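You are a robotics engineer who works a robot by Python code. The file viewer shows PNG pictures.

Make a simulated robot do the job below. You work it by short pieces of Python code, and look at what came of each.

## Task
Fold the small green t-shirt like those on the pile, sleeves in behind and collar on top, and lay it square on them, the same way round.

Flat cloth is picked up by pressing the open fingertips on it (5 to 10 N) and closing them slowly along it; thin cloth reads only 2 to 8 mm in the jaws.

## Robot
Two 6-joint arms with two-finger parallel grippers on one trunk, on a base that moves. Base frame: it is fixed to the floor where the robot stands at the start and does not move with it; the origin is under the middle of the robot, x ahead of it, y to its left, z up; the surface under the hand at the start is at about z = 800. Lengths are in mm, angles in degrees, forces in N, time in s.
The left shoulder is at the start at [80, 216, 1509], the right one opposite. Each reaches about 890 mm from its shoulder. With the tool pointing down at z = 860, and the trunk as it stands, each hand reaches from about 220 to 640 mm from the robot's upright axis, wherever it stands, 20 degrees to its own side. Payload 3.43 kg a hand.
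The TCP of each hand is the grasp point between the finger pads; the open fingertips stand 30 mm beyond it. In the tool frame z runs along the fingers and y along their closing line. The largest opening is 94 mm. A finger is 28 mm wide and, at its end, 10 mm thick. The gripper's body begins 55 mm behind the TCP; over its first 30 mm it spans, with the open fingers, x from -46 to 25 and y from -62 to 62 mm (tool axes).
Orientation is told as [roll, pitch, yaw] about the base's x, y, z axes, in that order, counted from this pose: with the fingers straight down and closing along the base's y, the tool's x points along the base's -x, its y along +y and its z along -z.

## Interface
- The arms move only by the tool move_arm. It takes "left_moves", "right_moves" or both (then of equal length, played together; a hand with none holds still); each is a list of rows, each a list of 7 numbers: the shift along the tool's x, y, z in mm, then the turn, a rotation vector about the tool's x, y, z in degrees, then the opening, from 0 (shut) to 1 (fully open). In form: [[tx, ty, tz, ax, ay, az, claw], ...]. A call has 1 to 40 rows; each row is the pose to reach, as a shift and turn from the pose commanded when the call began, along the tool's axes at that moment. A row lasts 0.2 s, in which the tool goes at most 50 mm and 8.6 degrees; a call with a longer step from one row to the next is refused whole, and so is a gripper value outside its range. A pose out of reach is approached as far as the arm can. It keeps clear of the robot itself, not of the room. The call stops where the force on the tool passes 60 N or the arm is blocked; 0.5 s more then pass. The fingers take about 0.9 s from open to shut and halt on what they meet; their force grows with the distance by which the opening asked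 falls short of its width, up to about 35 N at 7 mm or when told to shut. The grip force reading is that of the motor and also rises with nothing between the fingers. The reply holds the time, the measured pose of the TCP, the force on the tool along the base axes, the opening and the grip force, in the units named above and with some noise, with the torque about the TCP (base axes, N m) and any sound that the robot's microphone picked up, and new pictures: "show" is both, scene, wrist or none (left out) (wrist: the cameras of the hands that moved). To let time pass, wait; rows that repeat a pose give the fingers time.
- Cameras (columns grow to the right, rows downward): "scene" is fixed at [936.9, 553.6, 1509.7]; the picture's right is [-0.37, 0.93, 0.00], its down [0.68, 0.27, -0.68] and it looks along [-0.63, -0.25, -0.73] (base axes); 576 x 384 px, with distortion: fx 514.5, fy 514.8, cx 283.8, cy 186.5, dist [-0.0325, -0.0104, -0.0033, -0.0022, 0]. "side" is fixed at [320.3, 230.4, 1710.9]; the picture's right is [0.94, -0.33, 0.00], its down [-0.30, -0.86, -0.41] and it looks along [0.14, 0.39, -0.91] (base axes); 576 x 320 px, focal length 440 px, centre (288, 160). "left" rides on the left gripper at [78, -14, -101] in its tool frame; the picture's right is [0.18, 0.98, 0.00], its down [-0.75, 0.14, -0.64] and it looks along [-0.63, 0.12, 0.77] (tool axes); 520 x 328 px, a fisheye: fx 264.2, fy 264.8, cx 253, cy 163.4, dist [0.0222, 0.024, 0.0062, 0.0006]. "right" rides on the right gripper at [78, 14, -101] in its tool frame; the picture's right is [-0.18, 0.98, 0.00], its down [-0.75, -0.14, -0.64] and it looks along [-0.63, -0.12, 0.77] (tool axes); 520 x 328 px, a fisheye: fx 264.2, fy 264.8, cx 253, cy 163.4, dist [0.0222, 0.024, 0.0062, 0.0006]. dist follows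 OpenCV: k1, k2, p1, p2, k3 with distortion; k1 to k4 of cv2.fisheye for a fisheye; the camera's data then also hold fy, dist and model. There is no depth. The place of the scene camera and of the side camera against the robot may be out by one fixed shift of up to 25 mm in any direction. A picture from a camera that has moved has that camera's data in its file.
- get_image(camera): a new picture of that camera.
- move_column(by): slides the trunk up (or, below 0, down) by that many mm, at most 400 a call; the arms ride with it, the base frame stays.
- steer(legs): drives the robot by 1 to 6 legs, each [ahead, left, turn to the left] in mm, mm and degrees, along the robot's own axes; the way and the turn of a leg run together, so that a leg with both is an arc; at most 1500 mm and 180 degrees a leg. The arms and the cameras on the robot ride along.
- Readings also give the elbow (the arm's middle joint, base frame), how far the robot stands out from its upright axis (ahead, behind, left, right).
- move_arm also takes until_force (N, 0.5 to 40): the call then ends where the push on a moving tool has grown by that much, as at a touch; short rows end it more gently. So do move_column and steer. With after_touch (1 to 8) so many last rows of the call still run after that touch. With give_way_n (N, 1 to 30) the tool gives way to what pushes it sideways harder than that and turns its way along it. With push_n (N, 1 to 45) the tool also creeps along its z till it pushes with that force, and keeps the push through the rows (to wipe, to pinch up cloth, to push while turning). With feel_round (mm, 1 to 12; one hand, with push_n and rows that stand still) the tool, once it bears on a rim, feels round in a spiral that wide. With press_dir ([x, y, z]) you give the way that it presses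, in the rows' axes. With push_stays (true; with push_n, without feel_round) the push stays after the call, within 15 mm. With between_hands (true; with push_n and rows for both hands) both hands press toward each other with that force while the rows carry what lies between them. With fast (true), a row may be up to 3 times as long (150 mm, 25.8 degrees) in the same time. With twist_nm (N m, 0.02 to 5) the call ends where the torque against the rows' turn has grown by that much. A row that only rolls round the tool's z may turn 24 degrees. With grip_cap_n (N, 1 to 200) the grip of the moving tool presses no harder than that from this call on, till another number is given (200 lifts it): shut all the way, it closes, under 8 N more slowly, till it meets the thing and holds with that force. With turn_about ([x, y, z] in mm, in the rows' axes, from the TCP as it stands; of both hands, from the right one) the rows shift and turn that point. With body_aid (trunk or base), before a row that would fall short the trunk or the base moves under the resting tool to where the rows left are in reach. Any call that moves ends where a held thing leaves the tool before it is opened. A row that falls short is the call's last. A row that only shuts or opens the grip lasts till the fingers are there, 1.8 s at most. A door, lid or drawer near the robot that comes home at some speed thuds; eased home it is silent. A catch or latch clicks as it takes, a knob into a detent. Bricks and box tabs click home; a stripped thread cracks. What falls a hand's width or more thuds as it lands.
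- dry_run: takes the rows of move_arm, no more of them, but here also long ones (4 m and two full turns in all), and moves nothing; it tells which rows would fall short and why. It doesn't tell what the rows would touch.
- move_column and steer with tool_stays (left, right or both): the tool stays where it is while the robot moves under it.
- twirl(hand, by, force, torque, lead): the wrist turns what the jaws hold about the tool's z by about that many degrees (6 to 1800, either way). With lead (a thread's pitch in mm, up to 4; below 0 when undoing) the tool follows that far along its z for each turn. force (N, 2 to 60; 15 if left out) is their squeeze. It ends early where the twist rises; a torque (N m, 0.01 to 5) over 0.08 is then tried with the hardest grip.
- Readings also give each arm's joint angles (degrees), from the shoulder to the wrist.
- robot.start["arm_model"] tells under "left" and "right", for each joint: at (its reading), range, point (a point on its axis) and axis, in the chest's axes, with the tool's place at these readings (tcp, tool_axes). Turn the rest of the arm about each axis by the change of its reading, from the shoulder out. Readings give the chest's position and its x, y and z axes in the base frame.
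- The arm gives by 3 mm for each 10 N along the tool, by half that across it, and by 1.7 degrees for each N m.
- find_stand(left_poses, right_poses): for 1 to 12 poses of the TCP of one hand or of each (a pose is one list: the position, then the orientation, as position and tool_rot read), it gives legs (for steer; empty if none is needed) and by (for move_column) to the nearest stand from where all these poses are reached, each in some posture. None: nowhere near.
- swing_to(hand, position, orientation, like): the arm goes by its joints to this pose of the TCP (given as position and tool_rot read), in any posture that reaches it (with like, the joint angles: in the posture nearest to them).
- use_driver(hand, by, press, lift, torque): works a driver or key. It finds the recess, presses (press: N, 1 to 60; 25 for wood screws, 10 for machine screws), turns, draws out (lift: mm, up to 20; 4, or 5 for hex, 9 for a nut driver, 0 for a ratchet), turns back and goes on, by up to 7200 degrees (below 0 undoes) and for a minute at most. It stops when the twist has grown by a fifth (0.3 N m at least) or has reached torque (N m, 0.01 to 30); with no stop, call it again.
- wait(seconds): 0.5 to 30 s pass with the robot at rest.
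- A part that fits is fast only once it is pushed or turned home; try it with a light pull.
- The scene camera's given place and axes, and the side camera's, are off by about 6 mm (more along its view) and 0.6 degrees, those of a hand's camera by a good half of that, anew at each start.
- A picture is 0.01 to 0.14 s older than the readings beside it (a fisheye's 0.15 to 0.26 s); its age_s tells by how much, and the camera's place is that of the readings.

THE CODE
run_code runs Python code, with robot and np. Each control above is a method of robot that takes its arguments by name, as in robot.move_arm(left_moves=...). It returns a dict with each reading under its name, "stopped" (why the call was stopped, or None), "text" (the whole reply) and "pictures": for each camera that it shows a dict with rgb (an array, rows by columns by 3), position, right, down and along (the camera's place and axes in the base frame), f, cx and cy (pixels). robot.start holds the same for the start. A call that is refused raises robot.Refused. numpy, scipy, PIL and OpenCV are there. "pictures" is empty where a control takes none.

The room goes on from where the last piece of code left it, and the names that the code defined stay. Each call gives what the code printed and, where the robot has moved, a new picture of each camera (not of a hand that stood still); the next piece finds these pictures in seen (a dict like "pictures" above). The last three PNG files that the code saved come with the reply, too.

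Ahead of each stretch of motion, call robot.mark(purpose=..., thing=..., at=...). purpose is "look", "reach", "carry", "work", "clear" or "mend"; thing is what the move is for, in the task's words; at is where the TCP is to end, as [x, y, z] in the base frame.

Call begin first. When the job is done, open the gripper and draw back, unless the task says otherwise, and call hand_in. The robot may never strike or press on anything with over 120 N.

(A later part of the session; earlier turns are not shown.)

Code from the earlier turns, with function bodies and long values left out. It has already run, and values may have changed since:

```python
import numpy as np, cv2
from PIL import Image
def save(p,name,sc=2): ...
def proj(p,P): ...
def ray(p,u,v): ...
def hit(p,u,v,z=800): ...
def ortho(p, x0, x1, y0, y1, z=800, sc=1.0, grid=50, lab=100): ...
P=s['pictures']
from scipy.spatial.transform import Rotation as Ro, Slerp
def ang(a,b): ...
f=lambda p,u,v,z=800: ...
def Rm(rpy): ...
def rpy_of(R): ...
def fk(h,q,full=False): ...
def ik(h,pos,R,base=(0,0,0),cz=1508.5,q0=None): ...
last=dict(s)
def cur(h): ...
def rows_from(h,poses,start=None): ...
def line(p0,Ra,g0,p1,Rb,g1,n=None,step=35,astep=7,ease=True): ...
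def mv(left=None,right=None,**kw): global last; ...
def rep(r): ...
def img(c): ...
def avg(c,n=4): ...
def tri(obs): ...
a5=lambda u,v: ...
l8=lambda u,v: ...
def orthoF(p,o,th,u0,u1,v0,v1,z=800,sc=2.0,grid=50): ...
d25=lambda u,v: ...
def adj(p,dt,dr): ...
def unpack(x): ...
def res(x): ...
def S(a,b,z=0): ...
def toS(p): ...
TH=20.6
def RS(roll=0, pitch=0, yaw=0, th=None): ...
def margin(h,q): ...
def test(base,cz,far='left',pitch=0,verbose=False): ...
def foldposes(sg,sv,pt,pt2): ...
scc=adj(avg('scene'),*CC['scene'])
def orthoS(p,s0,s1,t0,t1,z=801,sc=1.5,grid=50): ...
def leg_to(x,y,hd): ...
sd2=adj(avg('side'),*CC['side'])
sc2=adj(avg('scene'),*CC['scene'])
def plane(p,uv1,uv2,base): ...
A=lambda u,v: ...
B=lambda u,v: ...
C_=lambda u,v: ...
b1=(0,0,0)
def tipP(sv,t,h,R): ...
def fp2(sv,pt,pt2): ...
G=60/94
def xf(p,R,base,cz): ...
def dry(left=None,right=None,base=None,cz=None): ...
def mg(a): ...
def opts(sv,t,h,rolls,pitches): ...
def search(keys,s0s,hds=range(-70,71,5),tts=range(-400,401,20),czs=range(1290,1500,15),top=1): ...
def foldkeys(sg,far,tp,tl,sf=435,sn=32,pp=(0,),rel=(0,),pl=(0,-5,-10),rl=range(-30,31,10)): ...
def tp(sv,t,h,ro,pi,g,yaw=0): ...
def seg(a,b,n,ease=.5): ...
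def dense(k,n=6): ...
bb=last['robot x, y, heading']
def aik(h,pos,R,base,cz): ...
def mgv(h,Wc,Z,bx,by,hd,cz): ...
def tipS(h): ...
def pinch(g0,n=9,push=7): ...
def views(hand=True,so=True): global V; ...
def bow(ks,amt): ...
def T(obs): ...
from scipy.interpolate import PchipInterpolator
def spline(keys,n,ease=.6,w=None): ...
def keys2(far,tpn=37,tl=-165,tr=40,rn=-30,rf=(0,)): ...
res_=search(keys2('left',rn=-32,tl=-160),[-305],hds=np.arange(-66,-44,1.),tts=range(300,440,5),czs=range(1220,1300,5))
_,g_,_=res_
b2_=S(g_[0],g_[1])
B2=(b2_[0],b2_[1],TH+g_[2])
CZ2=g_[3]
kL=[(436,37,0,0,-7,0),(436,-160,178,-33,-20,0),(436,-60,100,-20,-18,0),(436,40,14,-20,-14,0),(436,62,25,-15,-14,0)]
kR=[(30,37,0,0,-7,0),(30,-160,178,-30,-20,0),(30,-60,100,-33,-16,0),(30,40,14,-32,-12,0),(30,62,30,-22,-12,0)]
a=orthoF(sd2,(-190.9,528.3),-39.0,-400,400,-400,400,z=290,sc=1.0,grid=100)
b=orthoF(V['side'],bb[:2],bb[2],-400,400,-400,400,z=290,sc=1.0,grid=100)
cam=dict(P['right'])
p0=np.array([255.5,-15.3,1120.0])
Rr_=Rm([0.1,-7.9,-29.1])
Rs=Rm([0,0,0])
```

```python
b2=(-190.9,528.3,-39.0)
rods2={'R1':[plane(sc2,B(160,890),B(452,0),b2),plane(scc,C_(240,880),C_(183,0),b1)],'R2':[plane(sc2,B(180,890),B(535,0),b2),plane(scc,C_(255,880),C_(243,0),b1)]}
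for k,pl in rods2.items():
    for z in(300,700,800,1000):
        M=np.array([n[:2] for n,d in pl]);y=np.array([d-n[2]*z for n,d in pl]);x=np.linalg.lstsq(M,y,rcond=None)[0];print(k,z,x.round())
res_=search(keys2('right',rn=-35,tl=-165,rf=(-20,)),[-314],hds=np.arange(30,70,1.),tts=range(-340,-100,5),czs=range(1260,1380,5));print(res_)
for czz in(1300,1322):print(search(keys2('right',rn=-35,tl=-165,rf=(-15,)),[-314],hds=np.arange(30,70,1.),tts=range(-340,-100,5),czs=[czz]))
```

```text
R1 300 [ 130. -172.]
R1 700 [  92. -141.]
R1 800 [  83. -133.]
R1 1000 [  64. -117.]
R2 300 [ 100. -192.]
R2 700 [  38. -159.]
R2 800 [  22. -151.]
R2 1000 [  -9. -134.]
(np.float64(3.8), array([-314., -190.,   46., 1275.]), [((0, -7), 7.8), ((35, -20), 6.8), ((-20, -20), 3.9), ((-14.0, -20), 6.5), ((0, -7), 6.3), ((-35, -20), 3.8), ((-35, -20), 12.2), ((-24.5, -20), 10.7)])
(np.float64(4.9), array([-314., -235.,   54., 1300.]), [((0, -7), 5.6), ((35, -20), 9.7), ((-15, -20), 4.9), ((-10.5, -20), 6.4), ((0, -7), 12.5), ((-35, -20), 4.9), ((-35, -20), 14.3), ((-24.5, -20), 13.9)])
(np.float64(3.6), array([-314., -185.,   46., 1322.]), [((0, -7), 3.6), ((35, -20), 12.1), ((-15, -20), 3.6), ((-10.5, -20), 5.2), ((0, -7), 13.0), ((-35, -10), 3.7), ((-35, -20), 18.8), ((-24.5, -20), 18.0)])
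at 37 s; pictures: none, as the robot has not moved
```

```python
G2=52/94
for g_,czz in(((-312,-195,47),1315),((-312,-215,50),1310),((-312,-180,45),1315)):
    b2_=S(g_[0],g_[1]);B2=(b2_[0],b2_[1],TH+g_[2])
    kF=[(436,37,0,0,-7,0),(436,-168,178,-5,-20,0),(436,-60,100,-10,-18,0),(436,35,14,-12,-18,0),(436,58,20,-8,-18,0)]
    kN=[(30,37,0,0,-7,0),(30,-168,178,-30,-20,0),(30,-60,100,-38,-16,0),(30,35,14,-35,-12,0),(30,60,32,-24,-12,0)]
    for h,k in(('right',kF),('left',kN)): print([round(float(mg(aik(h,p,R,B2,czz))),1) for p,R,g in dense(k,3)])
g_=(-312,-195,47);b2_=S(g_[0],g_[1]);B2=(b2_[0],b2_[1],TH+g_[2]);CZ2=1315
cz=last['chest position'][2]
# hover poses, as they stand relative to the trunk
hR=xf(*tp(436,37,75,0,-7,G2)[:2],B2,cz);hL=xf(*tp(30,37,75,0,-7,G2)[:2],B2,cz)
print(toS(hR[0]).round(),toS(hL[0]).round(),rpy_of(hR[1]).round(),rpy_of(hL[1]).round())
def path(h,way,n,g0,g1,ease=.7):
    p0,Ra=cur(h);Ps=np.array([p0]+[w[0] for w in way[:-1]]+[way[-1][0]]);Rb=way[-1][1]
    d=np.r_[0,np.cumsum(np.linalg.norm(np.diff(Ps,axis=0),axis=1))];f=PchipInterpolator(d/d[-1],Ps)
    x=np.arange(1,n+1)/n;x=(1-ease)*x+ease*(3*x*x-2*x**3);sl=Slerp([0,1],Ro.from_matrix([Ra,Rb]))
    return [(f(a),sl(min(a,1)).as_matrix(),g0+(g1-g0)*a) for a in x]
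L=path('left',[(cur('left')[0]+S(-12,-5,50)-S(0,0,0),),(S(250,-240,915),),hL],22,G,G2)
Rr=path('right',[(cur('right')[0]+S(0,-25,35)-S(0,0,0),),(S(-80,-430,910),),hR],22,G,G2)
print(dry(L,Rr))
print(dry(L[-1:]+[xf(p,R,B2,CZ2)+(g,) for p,R,g in dense(kN)],Rr[-1:]+[xf(p,R,B2,CZ2)+(g,) for p,R,g in dense(kF)]))
for i in range(0,22,3):print(toS(L[i][0]).round(),toS(Rr[i][0]).round())
```

```text
[4.3, 18.6, 9.3, 2.4, 5.9, 9.5, 13.4, 18.6, 13.7, 5.9, 6.0, 6.0, 6.0]
[13.2, 7.8, 5.6, 0.8, 7.6, 9.8, 10.0, 10.3, 11.0, 12.1, 11.3, 10.5, 9.6]
[4.6, 17.8, 8.3, 1.3, 4.9, 8.5, 12.5, 17.7, 13.8, 6.0, 6.0, 6.1, 6.1]
[13.0, 7.0, 4.6, 1.8, 7.1, 7.9, 8.1, 8.6, 9.5, 11.0, 10.2, 9.5, 8.8]
[4.6, 18.6, 9.4, 2.6, 6.1, 9.7, 13.6, 18.7, 14.1, 6.4, 6.5, 6.5, 6.6]
[12.8, 7.9, 4.7, -0.2, 6.8, 10.9, 11.1, 11.3, 11.8, 12.7, 11.8, 10.8, 9.9]
[-306. -578.  905.] [-189. -189.  905.] [  0.  -7. -86.] [  0.  -7. -86.]
every row is in reach
every row is in reach
[ 427. -163.  863.] [  26. -183.  872.]
[ 403. -174.  903.] [  20. -218.  899.]
[ 307. -223.  914.] [ -12. -291.  906.]
[ 193. -244.  915.] [ -59. -389.  910.]
[  75. -244.  914.] [-111. -471.  910.]
[ -40. -230.  912.] [-187. -527.  909.]
[-134. -208.  908.] [-261. -561.  907.]
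[-189. -189.  905.] [-306. -578.  905.]
at 37 s; pictures: scene, side
```

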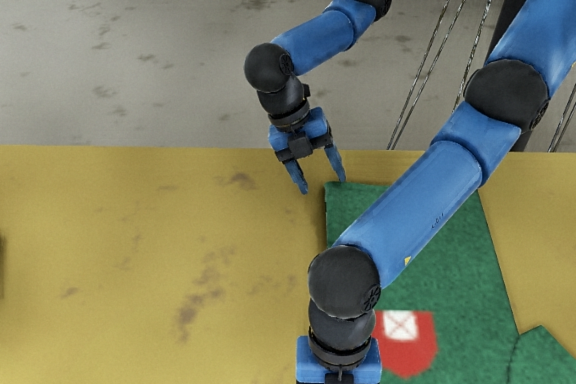

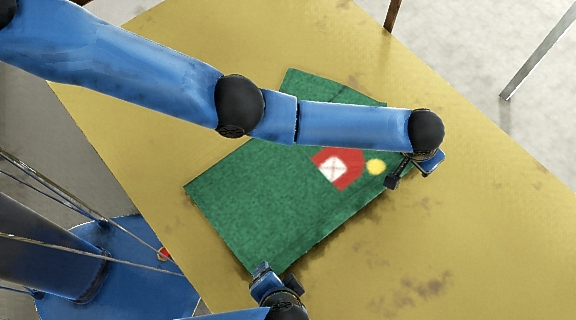

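```python
def sweep(lg,pts_,n=12):
    bx,by,bh=last['robot x, y, heading'];out=[]
    for i in range(n+1):
        x=i/n;th=np.radians(lg[2])*x
        Vm=np.eye(2) if abs(th)<1e-6 else np.array([[np.sin(th),-(1-np.cos(th))],[1-np.cos(th),np.sin(th)]])/th
        a=np.radians(bh);Rb=np.array([[np.cos(a),-np.sin(a)],[np.sin(a),np.cos(a)]]);c=np.array([bx,by])+Rb@Vm@(np.array(lg[:2])*x)
        Rt=np.array([[np.cos(th),-np.sin(th)],[np.sin(th),np.cos(th)]])
        out.append([toS(np.r_[c,0])[:2].round()]+[toS(np.r_[c+Rt@(np.array(p[:2])-[bx,by]),0])[:2].round() for p in pts_])
    return out
lg=leg_to(*B2);print(lg)
sw=sweep(lg,[hL[0],hR[0]])
for o in sw:print(o)
dmin=min(np.linalg.norm(o[2]-[259,-794]) for o in sw);print(dmin)
assert dmin>260
robot.mark(purpose='reach',thing='small green t-shirt, left fold line',at=[float(x) for x in tp(436,37,2,0,-7,G2)[0]])
r=mv(L,Rr);assert r['stopped'] is None
r=robot.steer(legs=[leg_to(*B2)]);last.update(r);rep(r);print(tipS('left'),tipS('right'),toS(list(last['robot x, y, heading'][:2])+[0]),last['robot x, y, heading'][2]-TH)
```

```text
[53.058480680346285, -457.3525542331461, 106.69999999999999]
[array([-314.,  202.]), array([-189., -189.]), array([-306., -578.])]
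[array([-343.,  176.]), array([-159., -190.]), array([-214., -593.])]
[array([-367.,  147.]), array([-129., -187.]), array([-121., -593.])]
[array([-387.,  114.]), array([-100., -179.]), array([ -29., -579.])]
[array([-401.,   78.]), array([ -72., -167.]), array([  59., -551.])]
[array([-410.,   41.]), array([ -47., -150.]), array([ 142., -510.])]
[array([-413.,    3.]), array([ -24., -130.]), array([ 218., -456.])]
[array([-409.,  -35.]), array([  -5., -107.]), array([ 284., -391.])]
[array([-400.,  -73.]), array([ 10., -81.]), array([ 340., -317.])]
[array([-386., -108.]), array([ 21., -53.]), array([ 384., -235.])]
[array([-366., -141.]), array([ 27., -23.]), array([ 414., -147.])]
[array([-341., -170.]), array([29.,  7.]), array([430., -56.])]
[array([-312., -195.]), array([26., 37.]), array([432.,  37.])]
307.15631199765375
t 41.9 stopped None
  left [146.9, 263.3, 905.6] [-0.3, -7.1, -86.1] F [-2.1, 1.8, -2.0] w 52.5 g 0.0 q [-43.6, 14.1, 0.0, 106.4, 0.8, -113.4, -3.2]
  right [174.9, -142.1, 904.7] [-0.1, -6.8, -85.9] F [-0.1, -0.9, -0.7] w 52.1 g 0.0 q [14.9, 44.4, 0.0, 55.7, -3.7, -94.3, 31.5]
  base [-107.7, 584.8, -39.1] chest [-105.3, 584.5, 1322.4]
  > left joints allow a turn about the tool's z of: [160.0, -170.0]
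  > right joints allow a turn about the tool's z of: [140.0, -200.0]
t 46.8 stopped None
  left [270.0, 553.8, 905.5] [-0.3, -7.1, 21.3] F [-1.9, -3.7, -1.3] w 52.5 g 0.0 q [-43.6, 14.1, 0.0, 106.4, 0.8, -113.4, -3.2]
  right [648.2, 702.2, 904.8] [-0.1, -6.8, 21.5] F [-0.1, 0.6, -1.6] w 52.1 g 0.1 q [14.9, 44.5, 0.0, 55.6, -3.7, -94.3, 31.5]
  base [37.4, 216.8, 68.4] chest [38.9, 217.2, 1322.4]
  > cut short: leg 1
[32.50057464 39.68942283 75.73044994] [438.57445376  45.64935393  75.01108013] [-307.50714466 -193.81250666    0.        ] 47.800000000000004
at 47 s; pictures: scene, right, left, side
```

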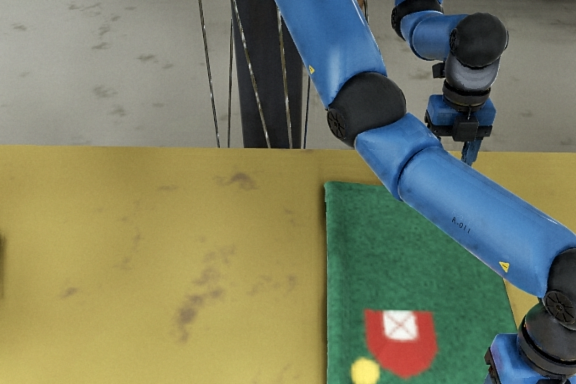

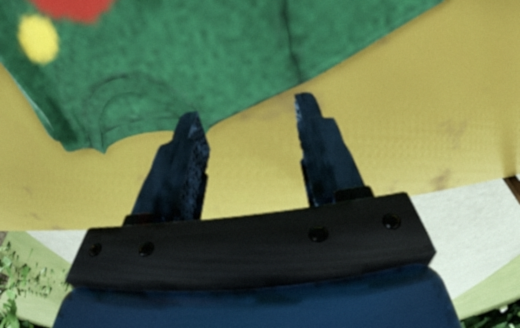

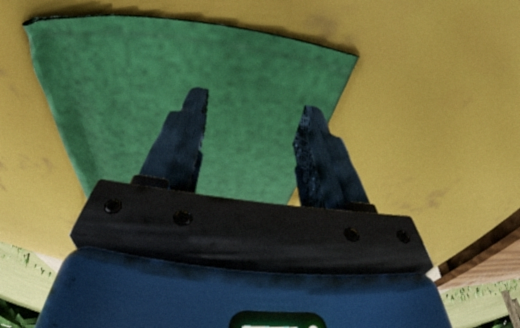

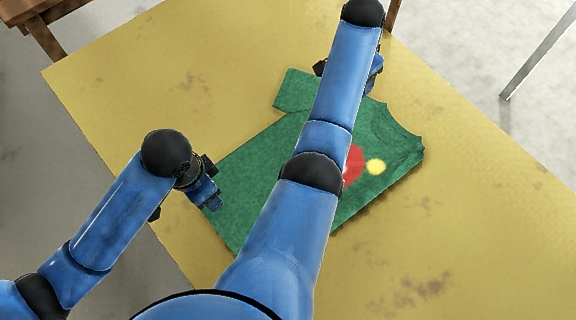

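```python
print(r['text'])
views()
a=orthoS(V['right'],330,560,-200,230,z=804,sc=2.5);b=orthoS(V['left'],-60,160,-200,230,z=804,sc=2.5)
Image.fromarray(np.vstack([a,b])).save('b.png')
Image.fromarray(orthoS(V['side'],-60,560,-300,300,z=805,sc=1.8)).save('a.png')
```

```text
t: 46.8
left_position: [270.0, 553.8, 905.5]
left_tool_rot: [-0.3, -7.1, 21.3]
left_wrist_force: [-1.9, -3.7, -1.3]
left_torque: [0.45, -0.38, -0.04]
left_width: 52.5
left_finger_force: 0.0
left_joint angles: [-43.6, 14.1, 0.0, 106.4, 0.8, -113.4, -3.2]
left_elbow: [-20.0, 423.0, 980.0]
right_position: [648.2, 702.2, 904.8]
right_tool_rot: [-0.1, -6.8, 21.5]
right_wrist_force: [-0.1, 0.6, -1.6]
right_torque: [-0.22, 0.34, 0.13]
right_width: 52.1
right_finger_force: 0.1
right_joint angles: [14.9, 44.5, 0.0, 55.6, -3.7, -94.3, 31.5]
right_elbow: [435.0, 437.0, 1090.0]
trunk travel left (down, up): [-654.0, 186.0]
robot x, y, heading: [37.4, 216.8, 68.4]
stands out: [720.0, 380.0, 310.0, 440.0]
chest position: [38.9, 217.2, 1322.4]
chest axes: [[0.3686, 0.9296, -0.0005], [-0.9296, 0.3686, 0.0005], [0.0006, 0.0002, 1.0]]
cut short: leg 1
at 47 s; pictures: b.png, a.png
```

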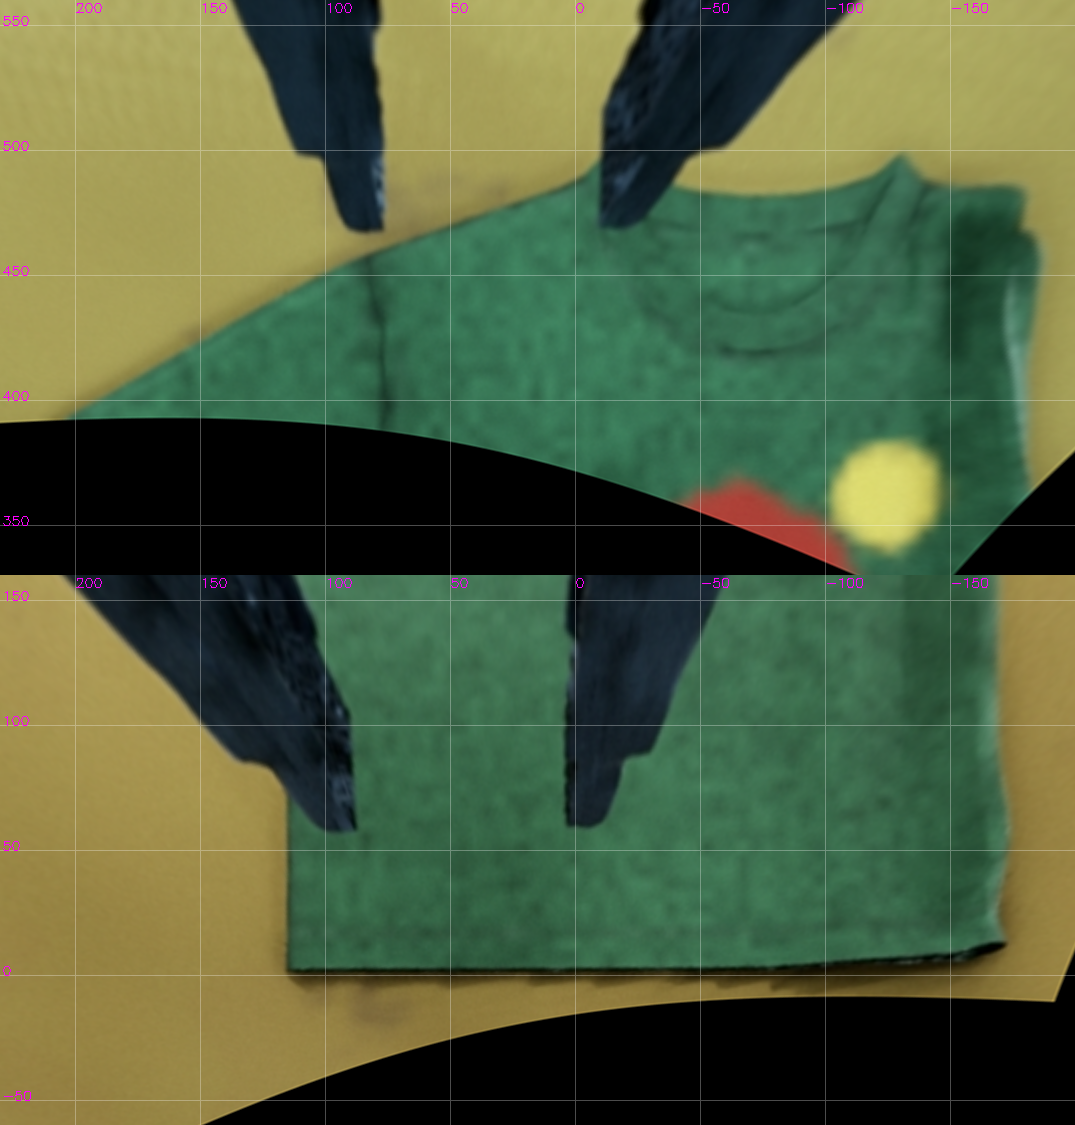

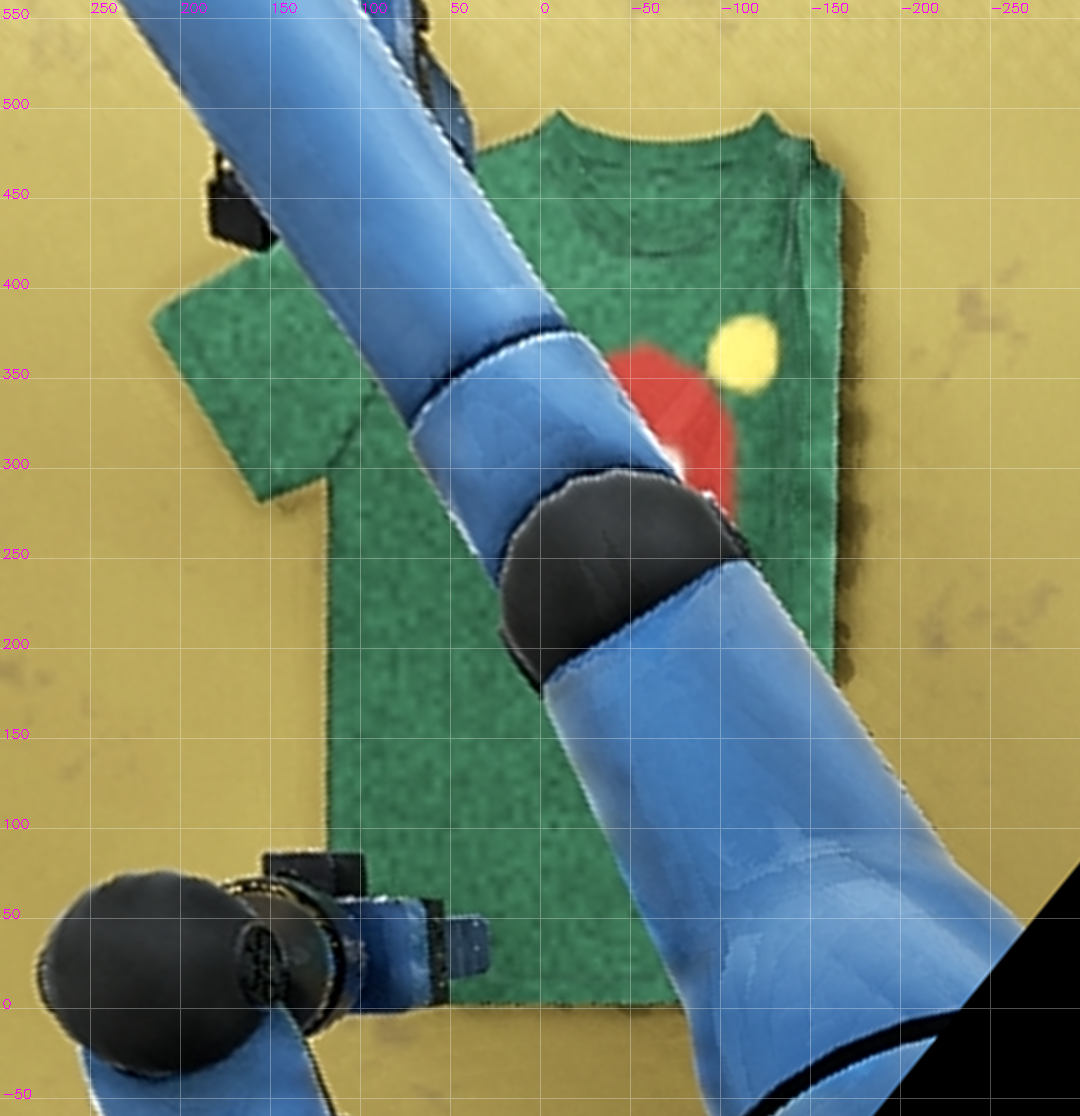

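```python
bb=last['robot x, y, heading'];cz=last['chest position'][2]
SF,SN=440,28
kF=[(SF,33,2,0,-7,0),(SF,-168,180,-5,-20,0),(SF,-60,100,-10,-18,0),(SF,35,14,-12,-18,0),(SF,58,20,-8,-18,0)]
kN=[(SN,33,2,0,-7,0),(SN,-168,180,-32,-20,0),(SN,-60,100,-38,-16,0),(SN,35,14,-35,-12,0),(SN,60,32,-24,-12,0)]
for h,k in(('right',kF),('left',kN)): print([round(float(mg(aik(h,p,R,bb,cz))),1) for p,R,g in dense(k,3)])
t2=dry(dense(kN),dense(kF));print(t2)
if 'every row' in t2:
    robot.mark(purpose='reach',thing='small green t-shirt, left fold line',at=[float(x) for x in tp(SF,33,3,0,-7,G2)[0]])
    L=line(*cur('left'),G2,*tp(SN,33,11,0,-7,G2),n=4);Rr=line(*cur('right'),G2,*tp(SF,33,11,0,-7,G2),n=4)
    mv(L,Rr)
    rows=[[0,0,0,0,0,0,G2]]*6
    r=robot.move_arm(left_moves=rows,right_moves=rows,push_n=7);last.update(r);rep(r);print(tipS('left'),tipS('right'))
```

```text
[5.0, 18.9, 9.8, 2.9, 6.5, 10.2, 14.2, 19.4, 13.8, 6.0, 6.1, 6.1, 6.2]
[12.4, 8.7, 5.3, 1.0, 7.6, 10.7, 10.7, 11.0, 11.7, 12.9, 12.1, 11.3, 10.5]
every row is in reach
t 48.1 stopped None
  left [267.2, 545.9, 840.9] [-0.3, -7.1, 20.8] F [-0.6, -1.6, -0.5] w 52.5 g 0.1 q [-44.4, 10.1, 0.0, 99.6, 0.7, -102.7, -3.0]
  right [653.5, 690.1, 841.1] [-0.2, -7.2, 20.4] F [-0.2, 0.8, -0.2] w 52.1 g 0.0 q [15.9, 43.3, 0.0, 46.2, -4.0, -83.6, 32.3]
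  base [37.3, 216.8, 68.3] chest [38.2, 216.9, 1322.4]
  > left joints allow a turn about the tool's z of: [160.0, -170.0]
  > right joints allow a turn about the tool's z of: [140.0, -200.0]
t 49.5 stopped None
  left [268.5, 545.9, 833.7] [-0.1, -7.2, 20.7] F [-2.2, -1.2, 6.4] w 52.5 g 0.0 q [-44.5, 10.2, 0.0, 98.1, 0.6, -101.1, -3.0]
  right [654.3, 690.5, 833.4] [-0.1, -7.3, 20.5] F [-0.7, -0.3, 6.2] w 52.1 g 0.1 q [16.0, 44.2, 0.0, 42.9, -3.9, -81.1, 32.3]
  base [37.3, 216.8, 68.3] chest [36.7, 215.7, 1322.5]
  > left joints allow a turn about the tool's z of: [170.0, -170.0]
  > right joints allow a turn about the tool's z of: [140.0, -200.0]
[28.36737748 32.88828426  3.93660429] [440.42720705  32.48876968   3.64321204]
at 50 s; pictures: scene, right, left, side
```

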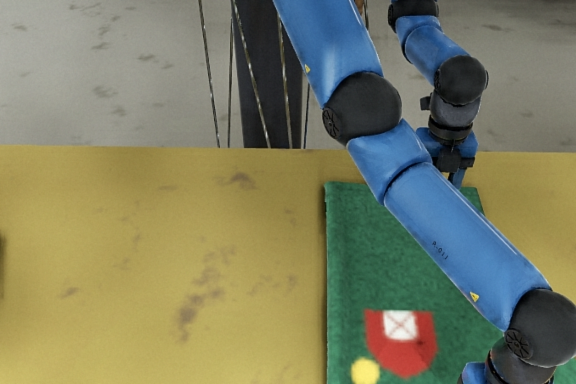

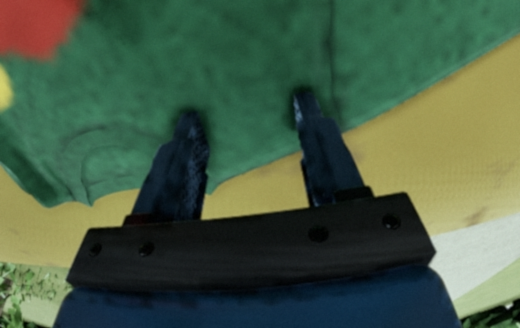

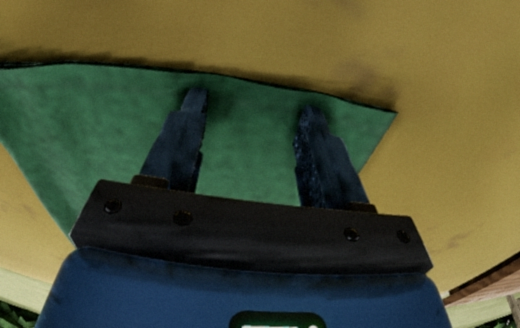

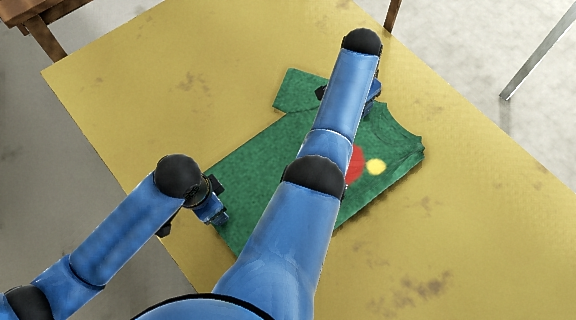

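```python
robot.mark(purpose='work',thing='small green t-shirt, pinch left fold line',at=[float(x) for x in cur('right')[0]])
pinch(G2,n=7)
views()
Image.fromarray(orthoS(V['side'],-60,560,-300,300,z=805,sc=1.6)).save('a.png')
Image.fromarray(orthoS(V['scene'],-60,400,-300,300,z=805,sc=1.6)).save('b.png')
Image.fromarray(np.vstack([cv2.resize(V[c]['rgb'][0:220],None,fx=2.4,fy=2.4,interpolation=cv2.INTER_CUBIC) for c in('left','right')])).save('c.png')
```

```text
t 58.8 stopped None
  left [269.0, 545.4, 833.7] [0.1, -7.1, 20.6] F [-1.1, -0.5, 8.6] w 3.6 g 34.5 q [-44.7, 10.2, 0.0, 98.1, 0.3, -101.2, -3.0]
  right [655.0, 691.1, 833.5] [0.2, -7.3, 20.4] F [-0.1, 0.2, 5.7] w 7.3 g 4.9 q [16.0, 44.2, 0.0, 43.0, -3.7, -80.9, 32.3]
  base [37.3, 216.8, 68.3] chest [37.0, 215.8, 1322.4]
  > left joints allow a turn about the tool's z of: [170.0, -170.0]
  > right joints allow a turn about the tool's z of: [140.0, -200.0]
[28.60744814 32.34249087  3.93008721] [441.2939758   32.95454193   3.74334801]
at 59 s; pictures: scene, right, left, side, a.png, b.png, c.png
```

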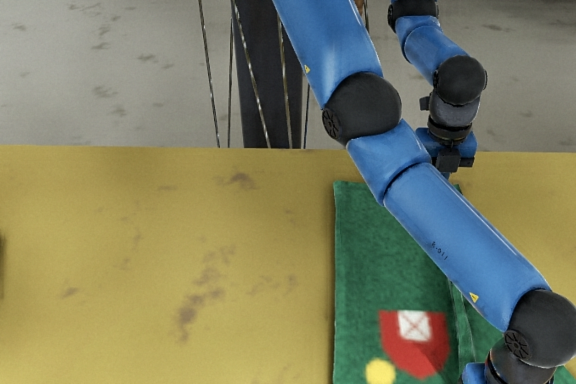

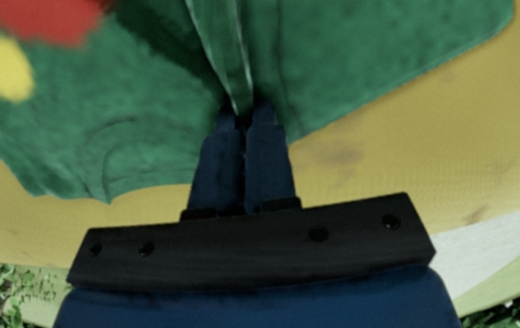

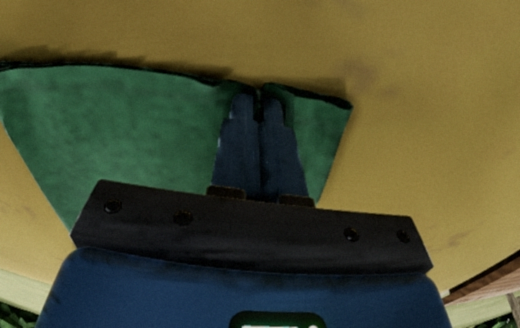

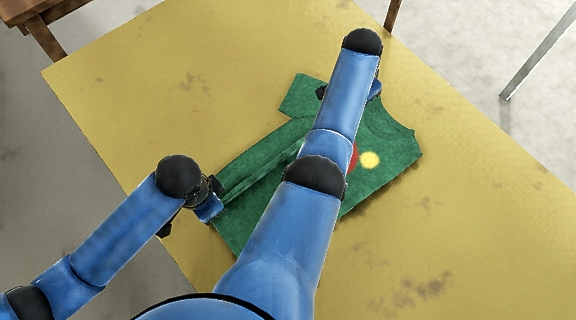

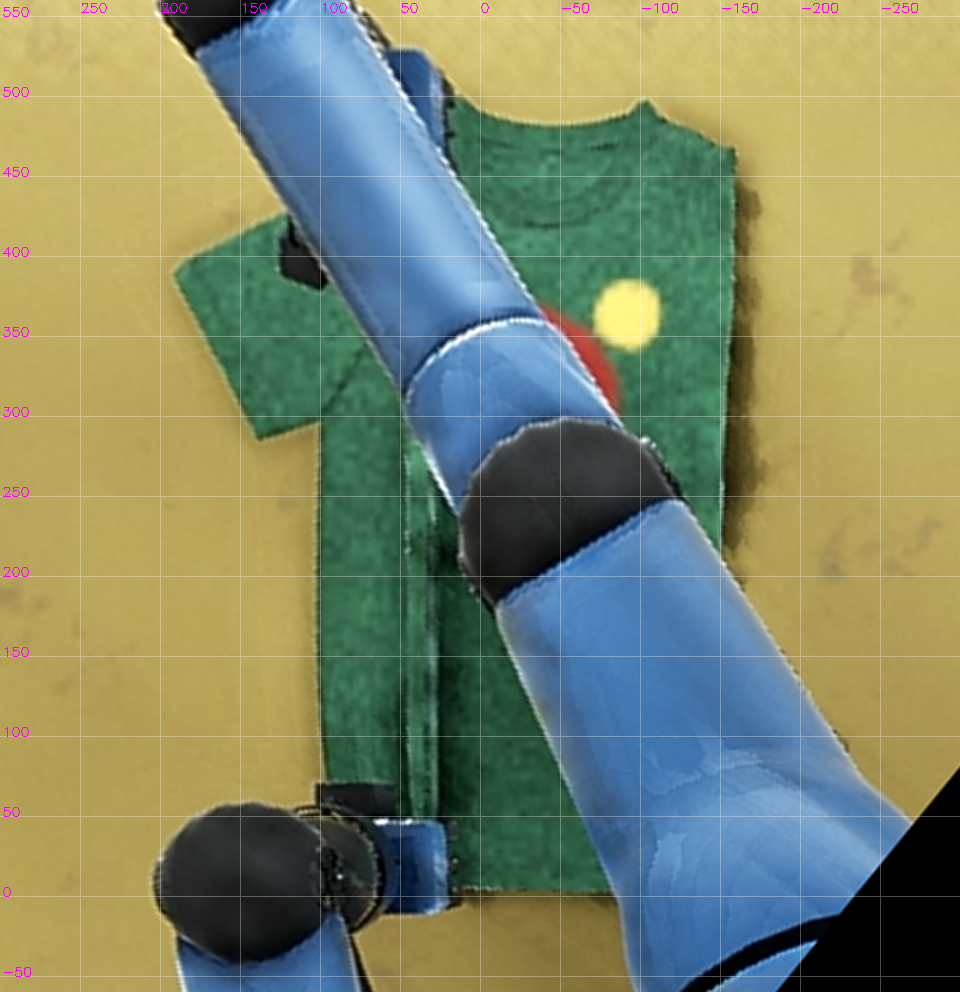

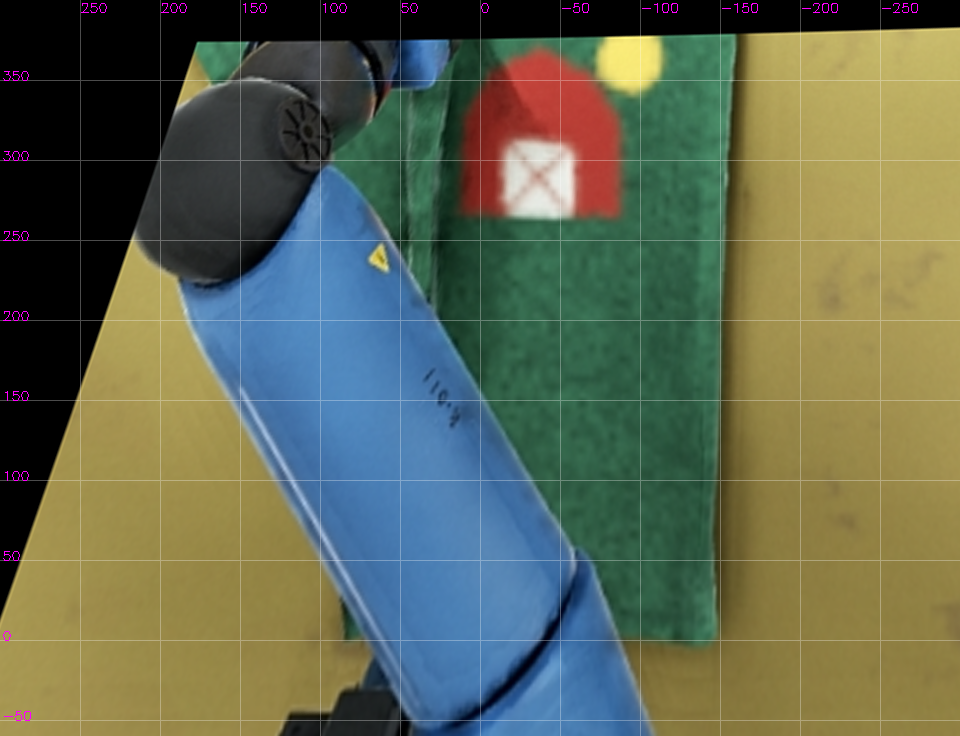

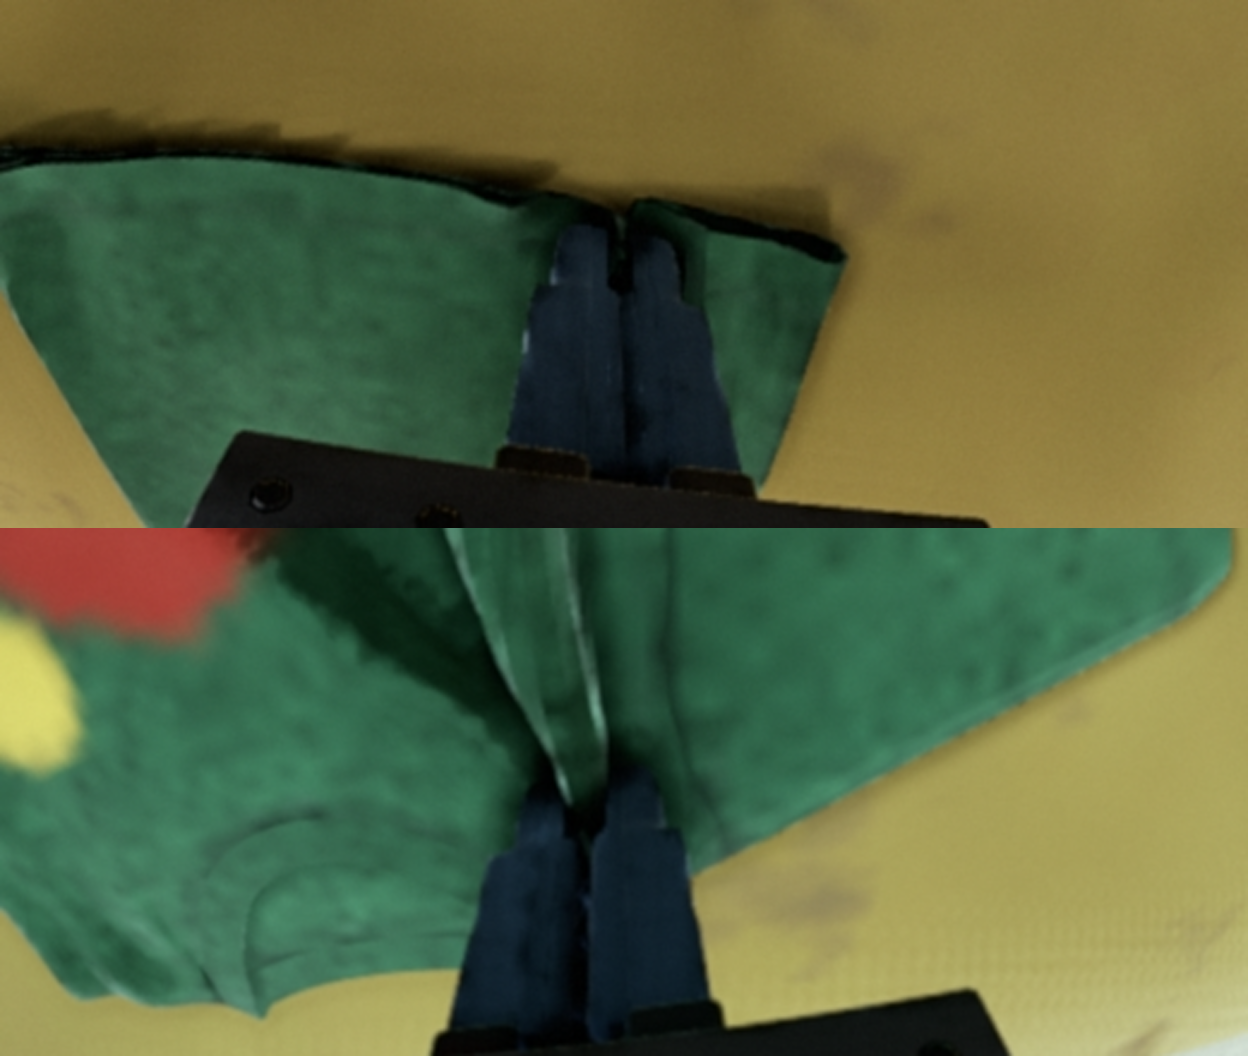

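```python
sf,sn_=441,28.5
kF0=(sf,33,4,0,-7,0);kN0=(sn_,32.5,4,0,-7,0)
kF1=(sf,-170,177,-5,-21,0);kN1=(sn_,-166,175,-34,-21,0)
def arcup(k0,k1,n):
    ks=seg(k0,k1,n,.7);o=[]
    for k in ks:
        x=(k[1]-k0[1])/(k1[1]-k0[1]);k=k.copy();k[2]+=16*np.sin(np.pi*x**.7);o.append(k)
    return o
Rr=[tp(*k) for k in arcup(kF0,kF1,15)];L=[tp(*k) for k in arcup(kN0,kN1,15)]
print([round(float(mg(aik('left',p,R,bb,cz))),1) for p,R,g in L]);print([round(float(mg(aik('right',p,R,bb,cz))),1) for p,R,g in Rr])
t2=dry(L,Rr);print(t2)
if 'every row' in t2:
    robot.mark(purpose='work',thing='small green t-shirt, fold left side in behind',at=[float(x) for x in Rr[-1][0]])
    mv(L,Rr);print(tipS('left'),tipS('right'))
    views()
    save(V['side']['rgb'][60:320,200:480],'a.png',4);save(V['scene']['rgb'][60:384,250:520],'b.png',3.5)
    Image.fromarray(np.vstack([cv2.resize(V[c]['rgb'][0:220],None,fx=2.4,fy=2.4,interpolation=cv2.INTER_CUBIC) for c in('left','right')])).save('c.png')
```

```text
[12.1, 11.0, 9.5, 8.1, 7.0, 6.2, 5.8, 5.9, 6.3, 5.7, 4.8, 4.0, 3.3, 2.7, 2.3]
[6.9, 9.6, 12.8, 16.4, 18.3, 15.6, 13.2, 11.2, 9.4, 8.0, 6.8, 5.9, 5.1, 4.6, 4.3]
every row is in reach
t 62.2 stopped None
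  left [328.6, 374.3, 994.9] [-34.2, -20.9, 20.8] F [1.6, 0.9, -3.4] w 3.6 g 34.8 q [-54.5, 11.6, 0.0, 118.9, 32.5, -103.2, 15.8]
  right [720.0, 501.7, 1000.7] [-5.0, -20.4, 20.7] F [-0.3, -0.2, -0.1] w 4.3 g 35.3 q [31.7, 28.0, 0.0, 101.3, -11.1, -110.5, 11.2]
  base [37.3, 216.8, 68.3] chest [38.3, 216.8, 1322.4]
  > left joints allow a turn about the tool's z of: [180.0, -150.0]
  > right joints allow a turn about the tool's z of: [160.0, -180.0]
[  29.39879104 -165.67091878  171.72012881] [ 442.10869642 -169.8927407   172.68853954]
at 63 s; pictures: scene, right, left, side, a.png, b.png, c.png
```

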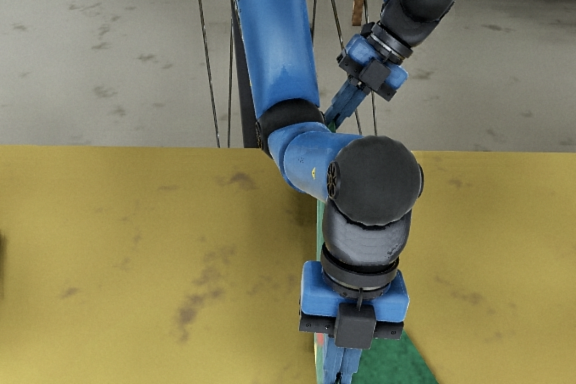

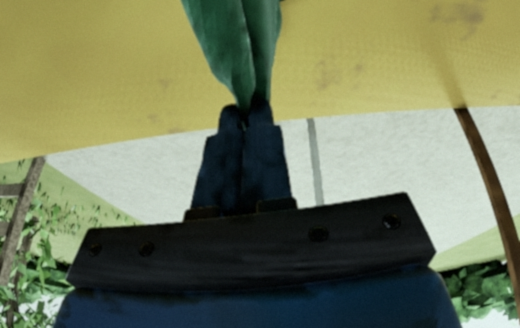

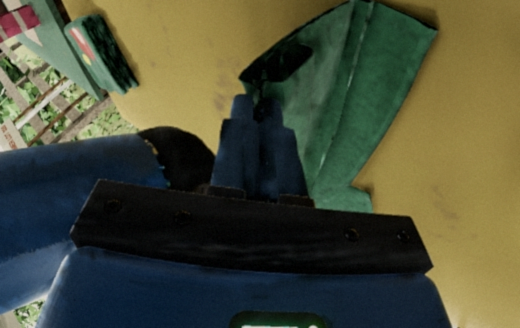

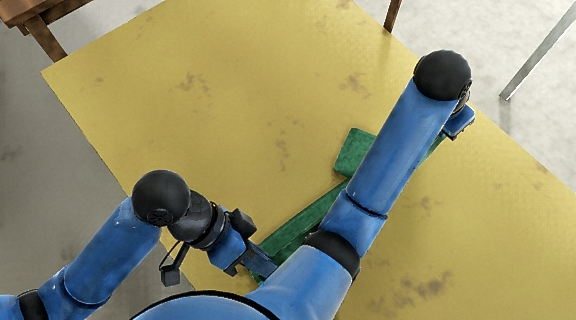

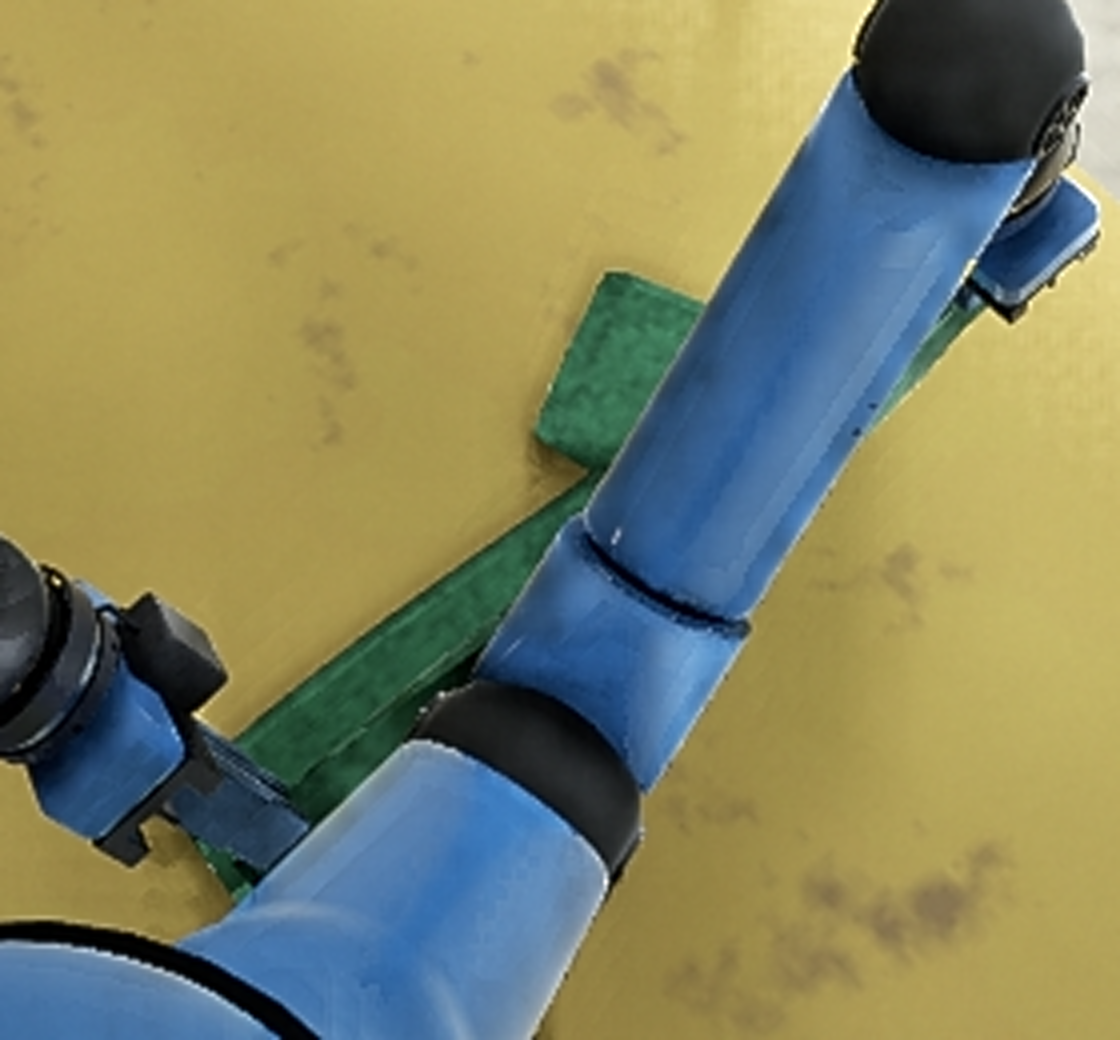

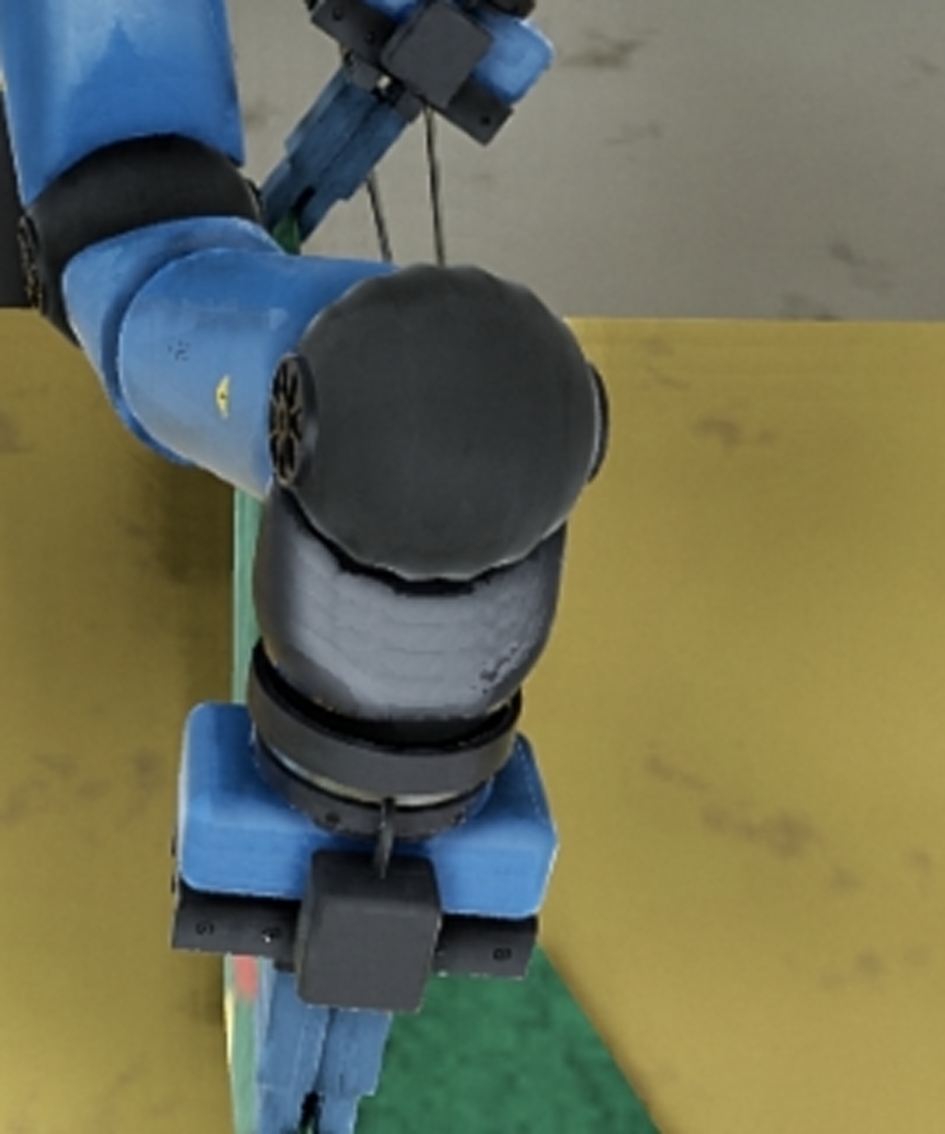

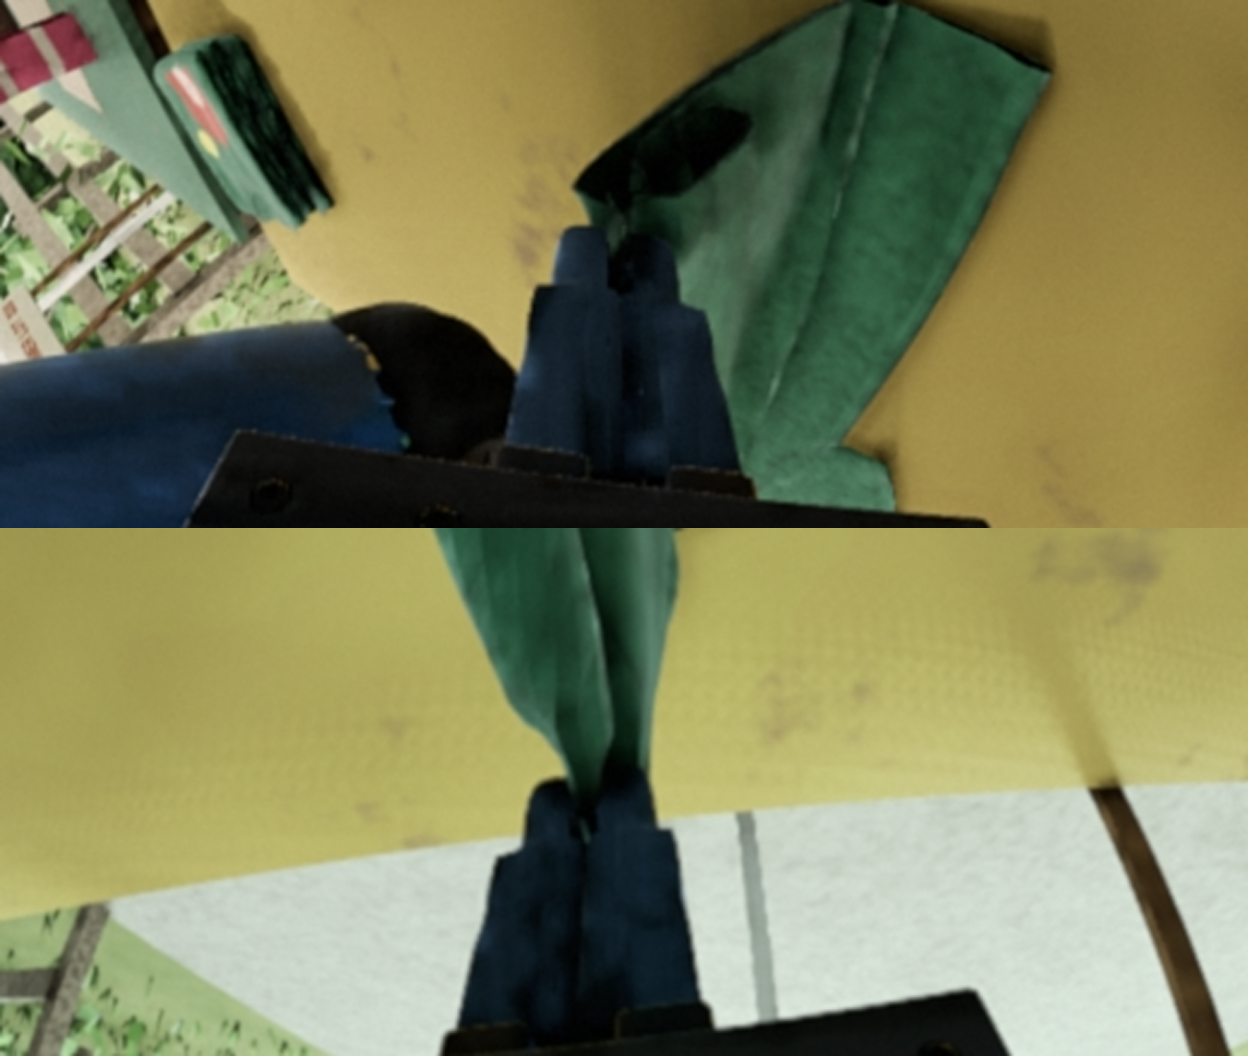

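```python
f24=lambda u,v:((u+.5)/2.4-.5,(v+.5)/2.4-.5)
print('R sleeve tip',toS(hit(V['side'],200+607/4,60+272/4,803)).round(),'low',toS(hit(V['side'],200+535/4,60+432/4,805)).round(),'pit',toS(hit(V['side'],200+595/4,60+470/4,803)).round())
print('R hem corner',toS(hit(V['left'],*f24(1051,72),803)).round(),'pit',toS(hit(V['left'],*f24(843,443),803)).round(),'crease',toS(hit(V['left'],*f24(893,10),804)).round(),toS(hit(V['left'],*f24(770,400),804)).round())
print(last['right_elbow'],toS(last['right_elbow']).round())
im=np.ascontiguousarray(cv2.resize(V['left']['rgb'][0:230,220:460],None,fx=5,fy=5,interpolation=cv2.INTER_CUBIC))
im=(255*(im/255.)**.6).astype(np.uint8)
for t in(-170,-145,-120):
    for sv,h in((380,24),(281,75),(295,110),(0,115)):
        u,v=proj(V['left'],S(sv,t,800+h));cv2.circle(im,(int((u-220)*5),int(v*5)),4,(255,0,255),1)
Image.fromarray(im).save('a.png')
```

```text
R sleeve tip [389.  -8. 803.] low [288. -58. 805.] pit [300. -96. 803.]
R hem corner [  5. -89. 803.] pit [287. -95. 803.] crease [   6. -152.  804.] [ 284. -154.  804.]
[431.0, 333.0, 1020.0] [ 102. -224. 1020.]
at 63 s; pictures: a.png
```

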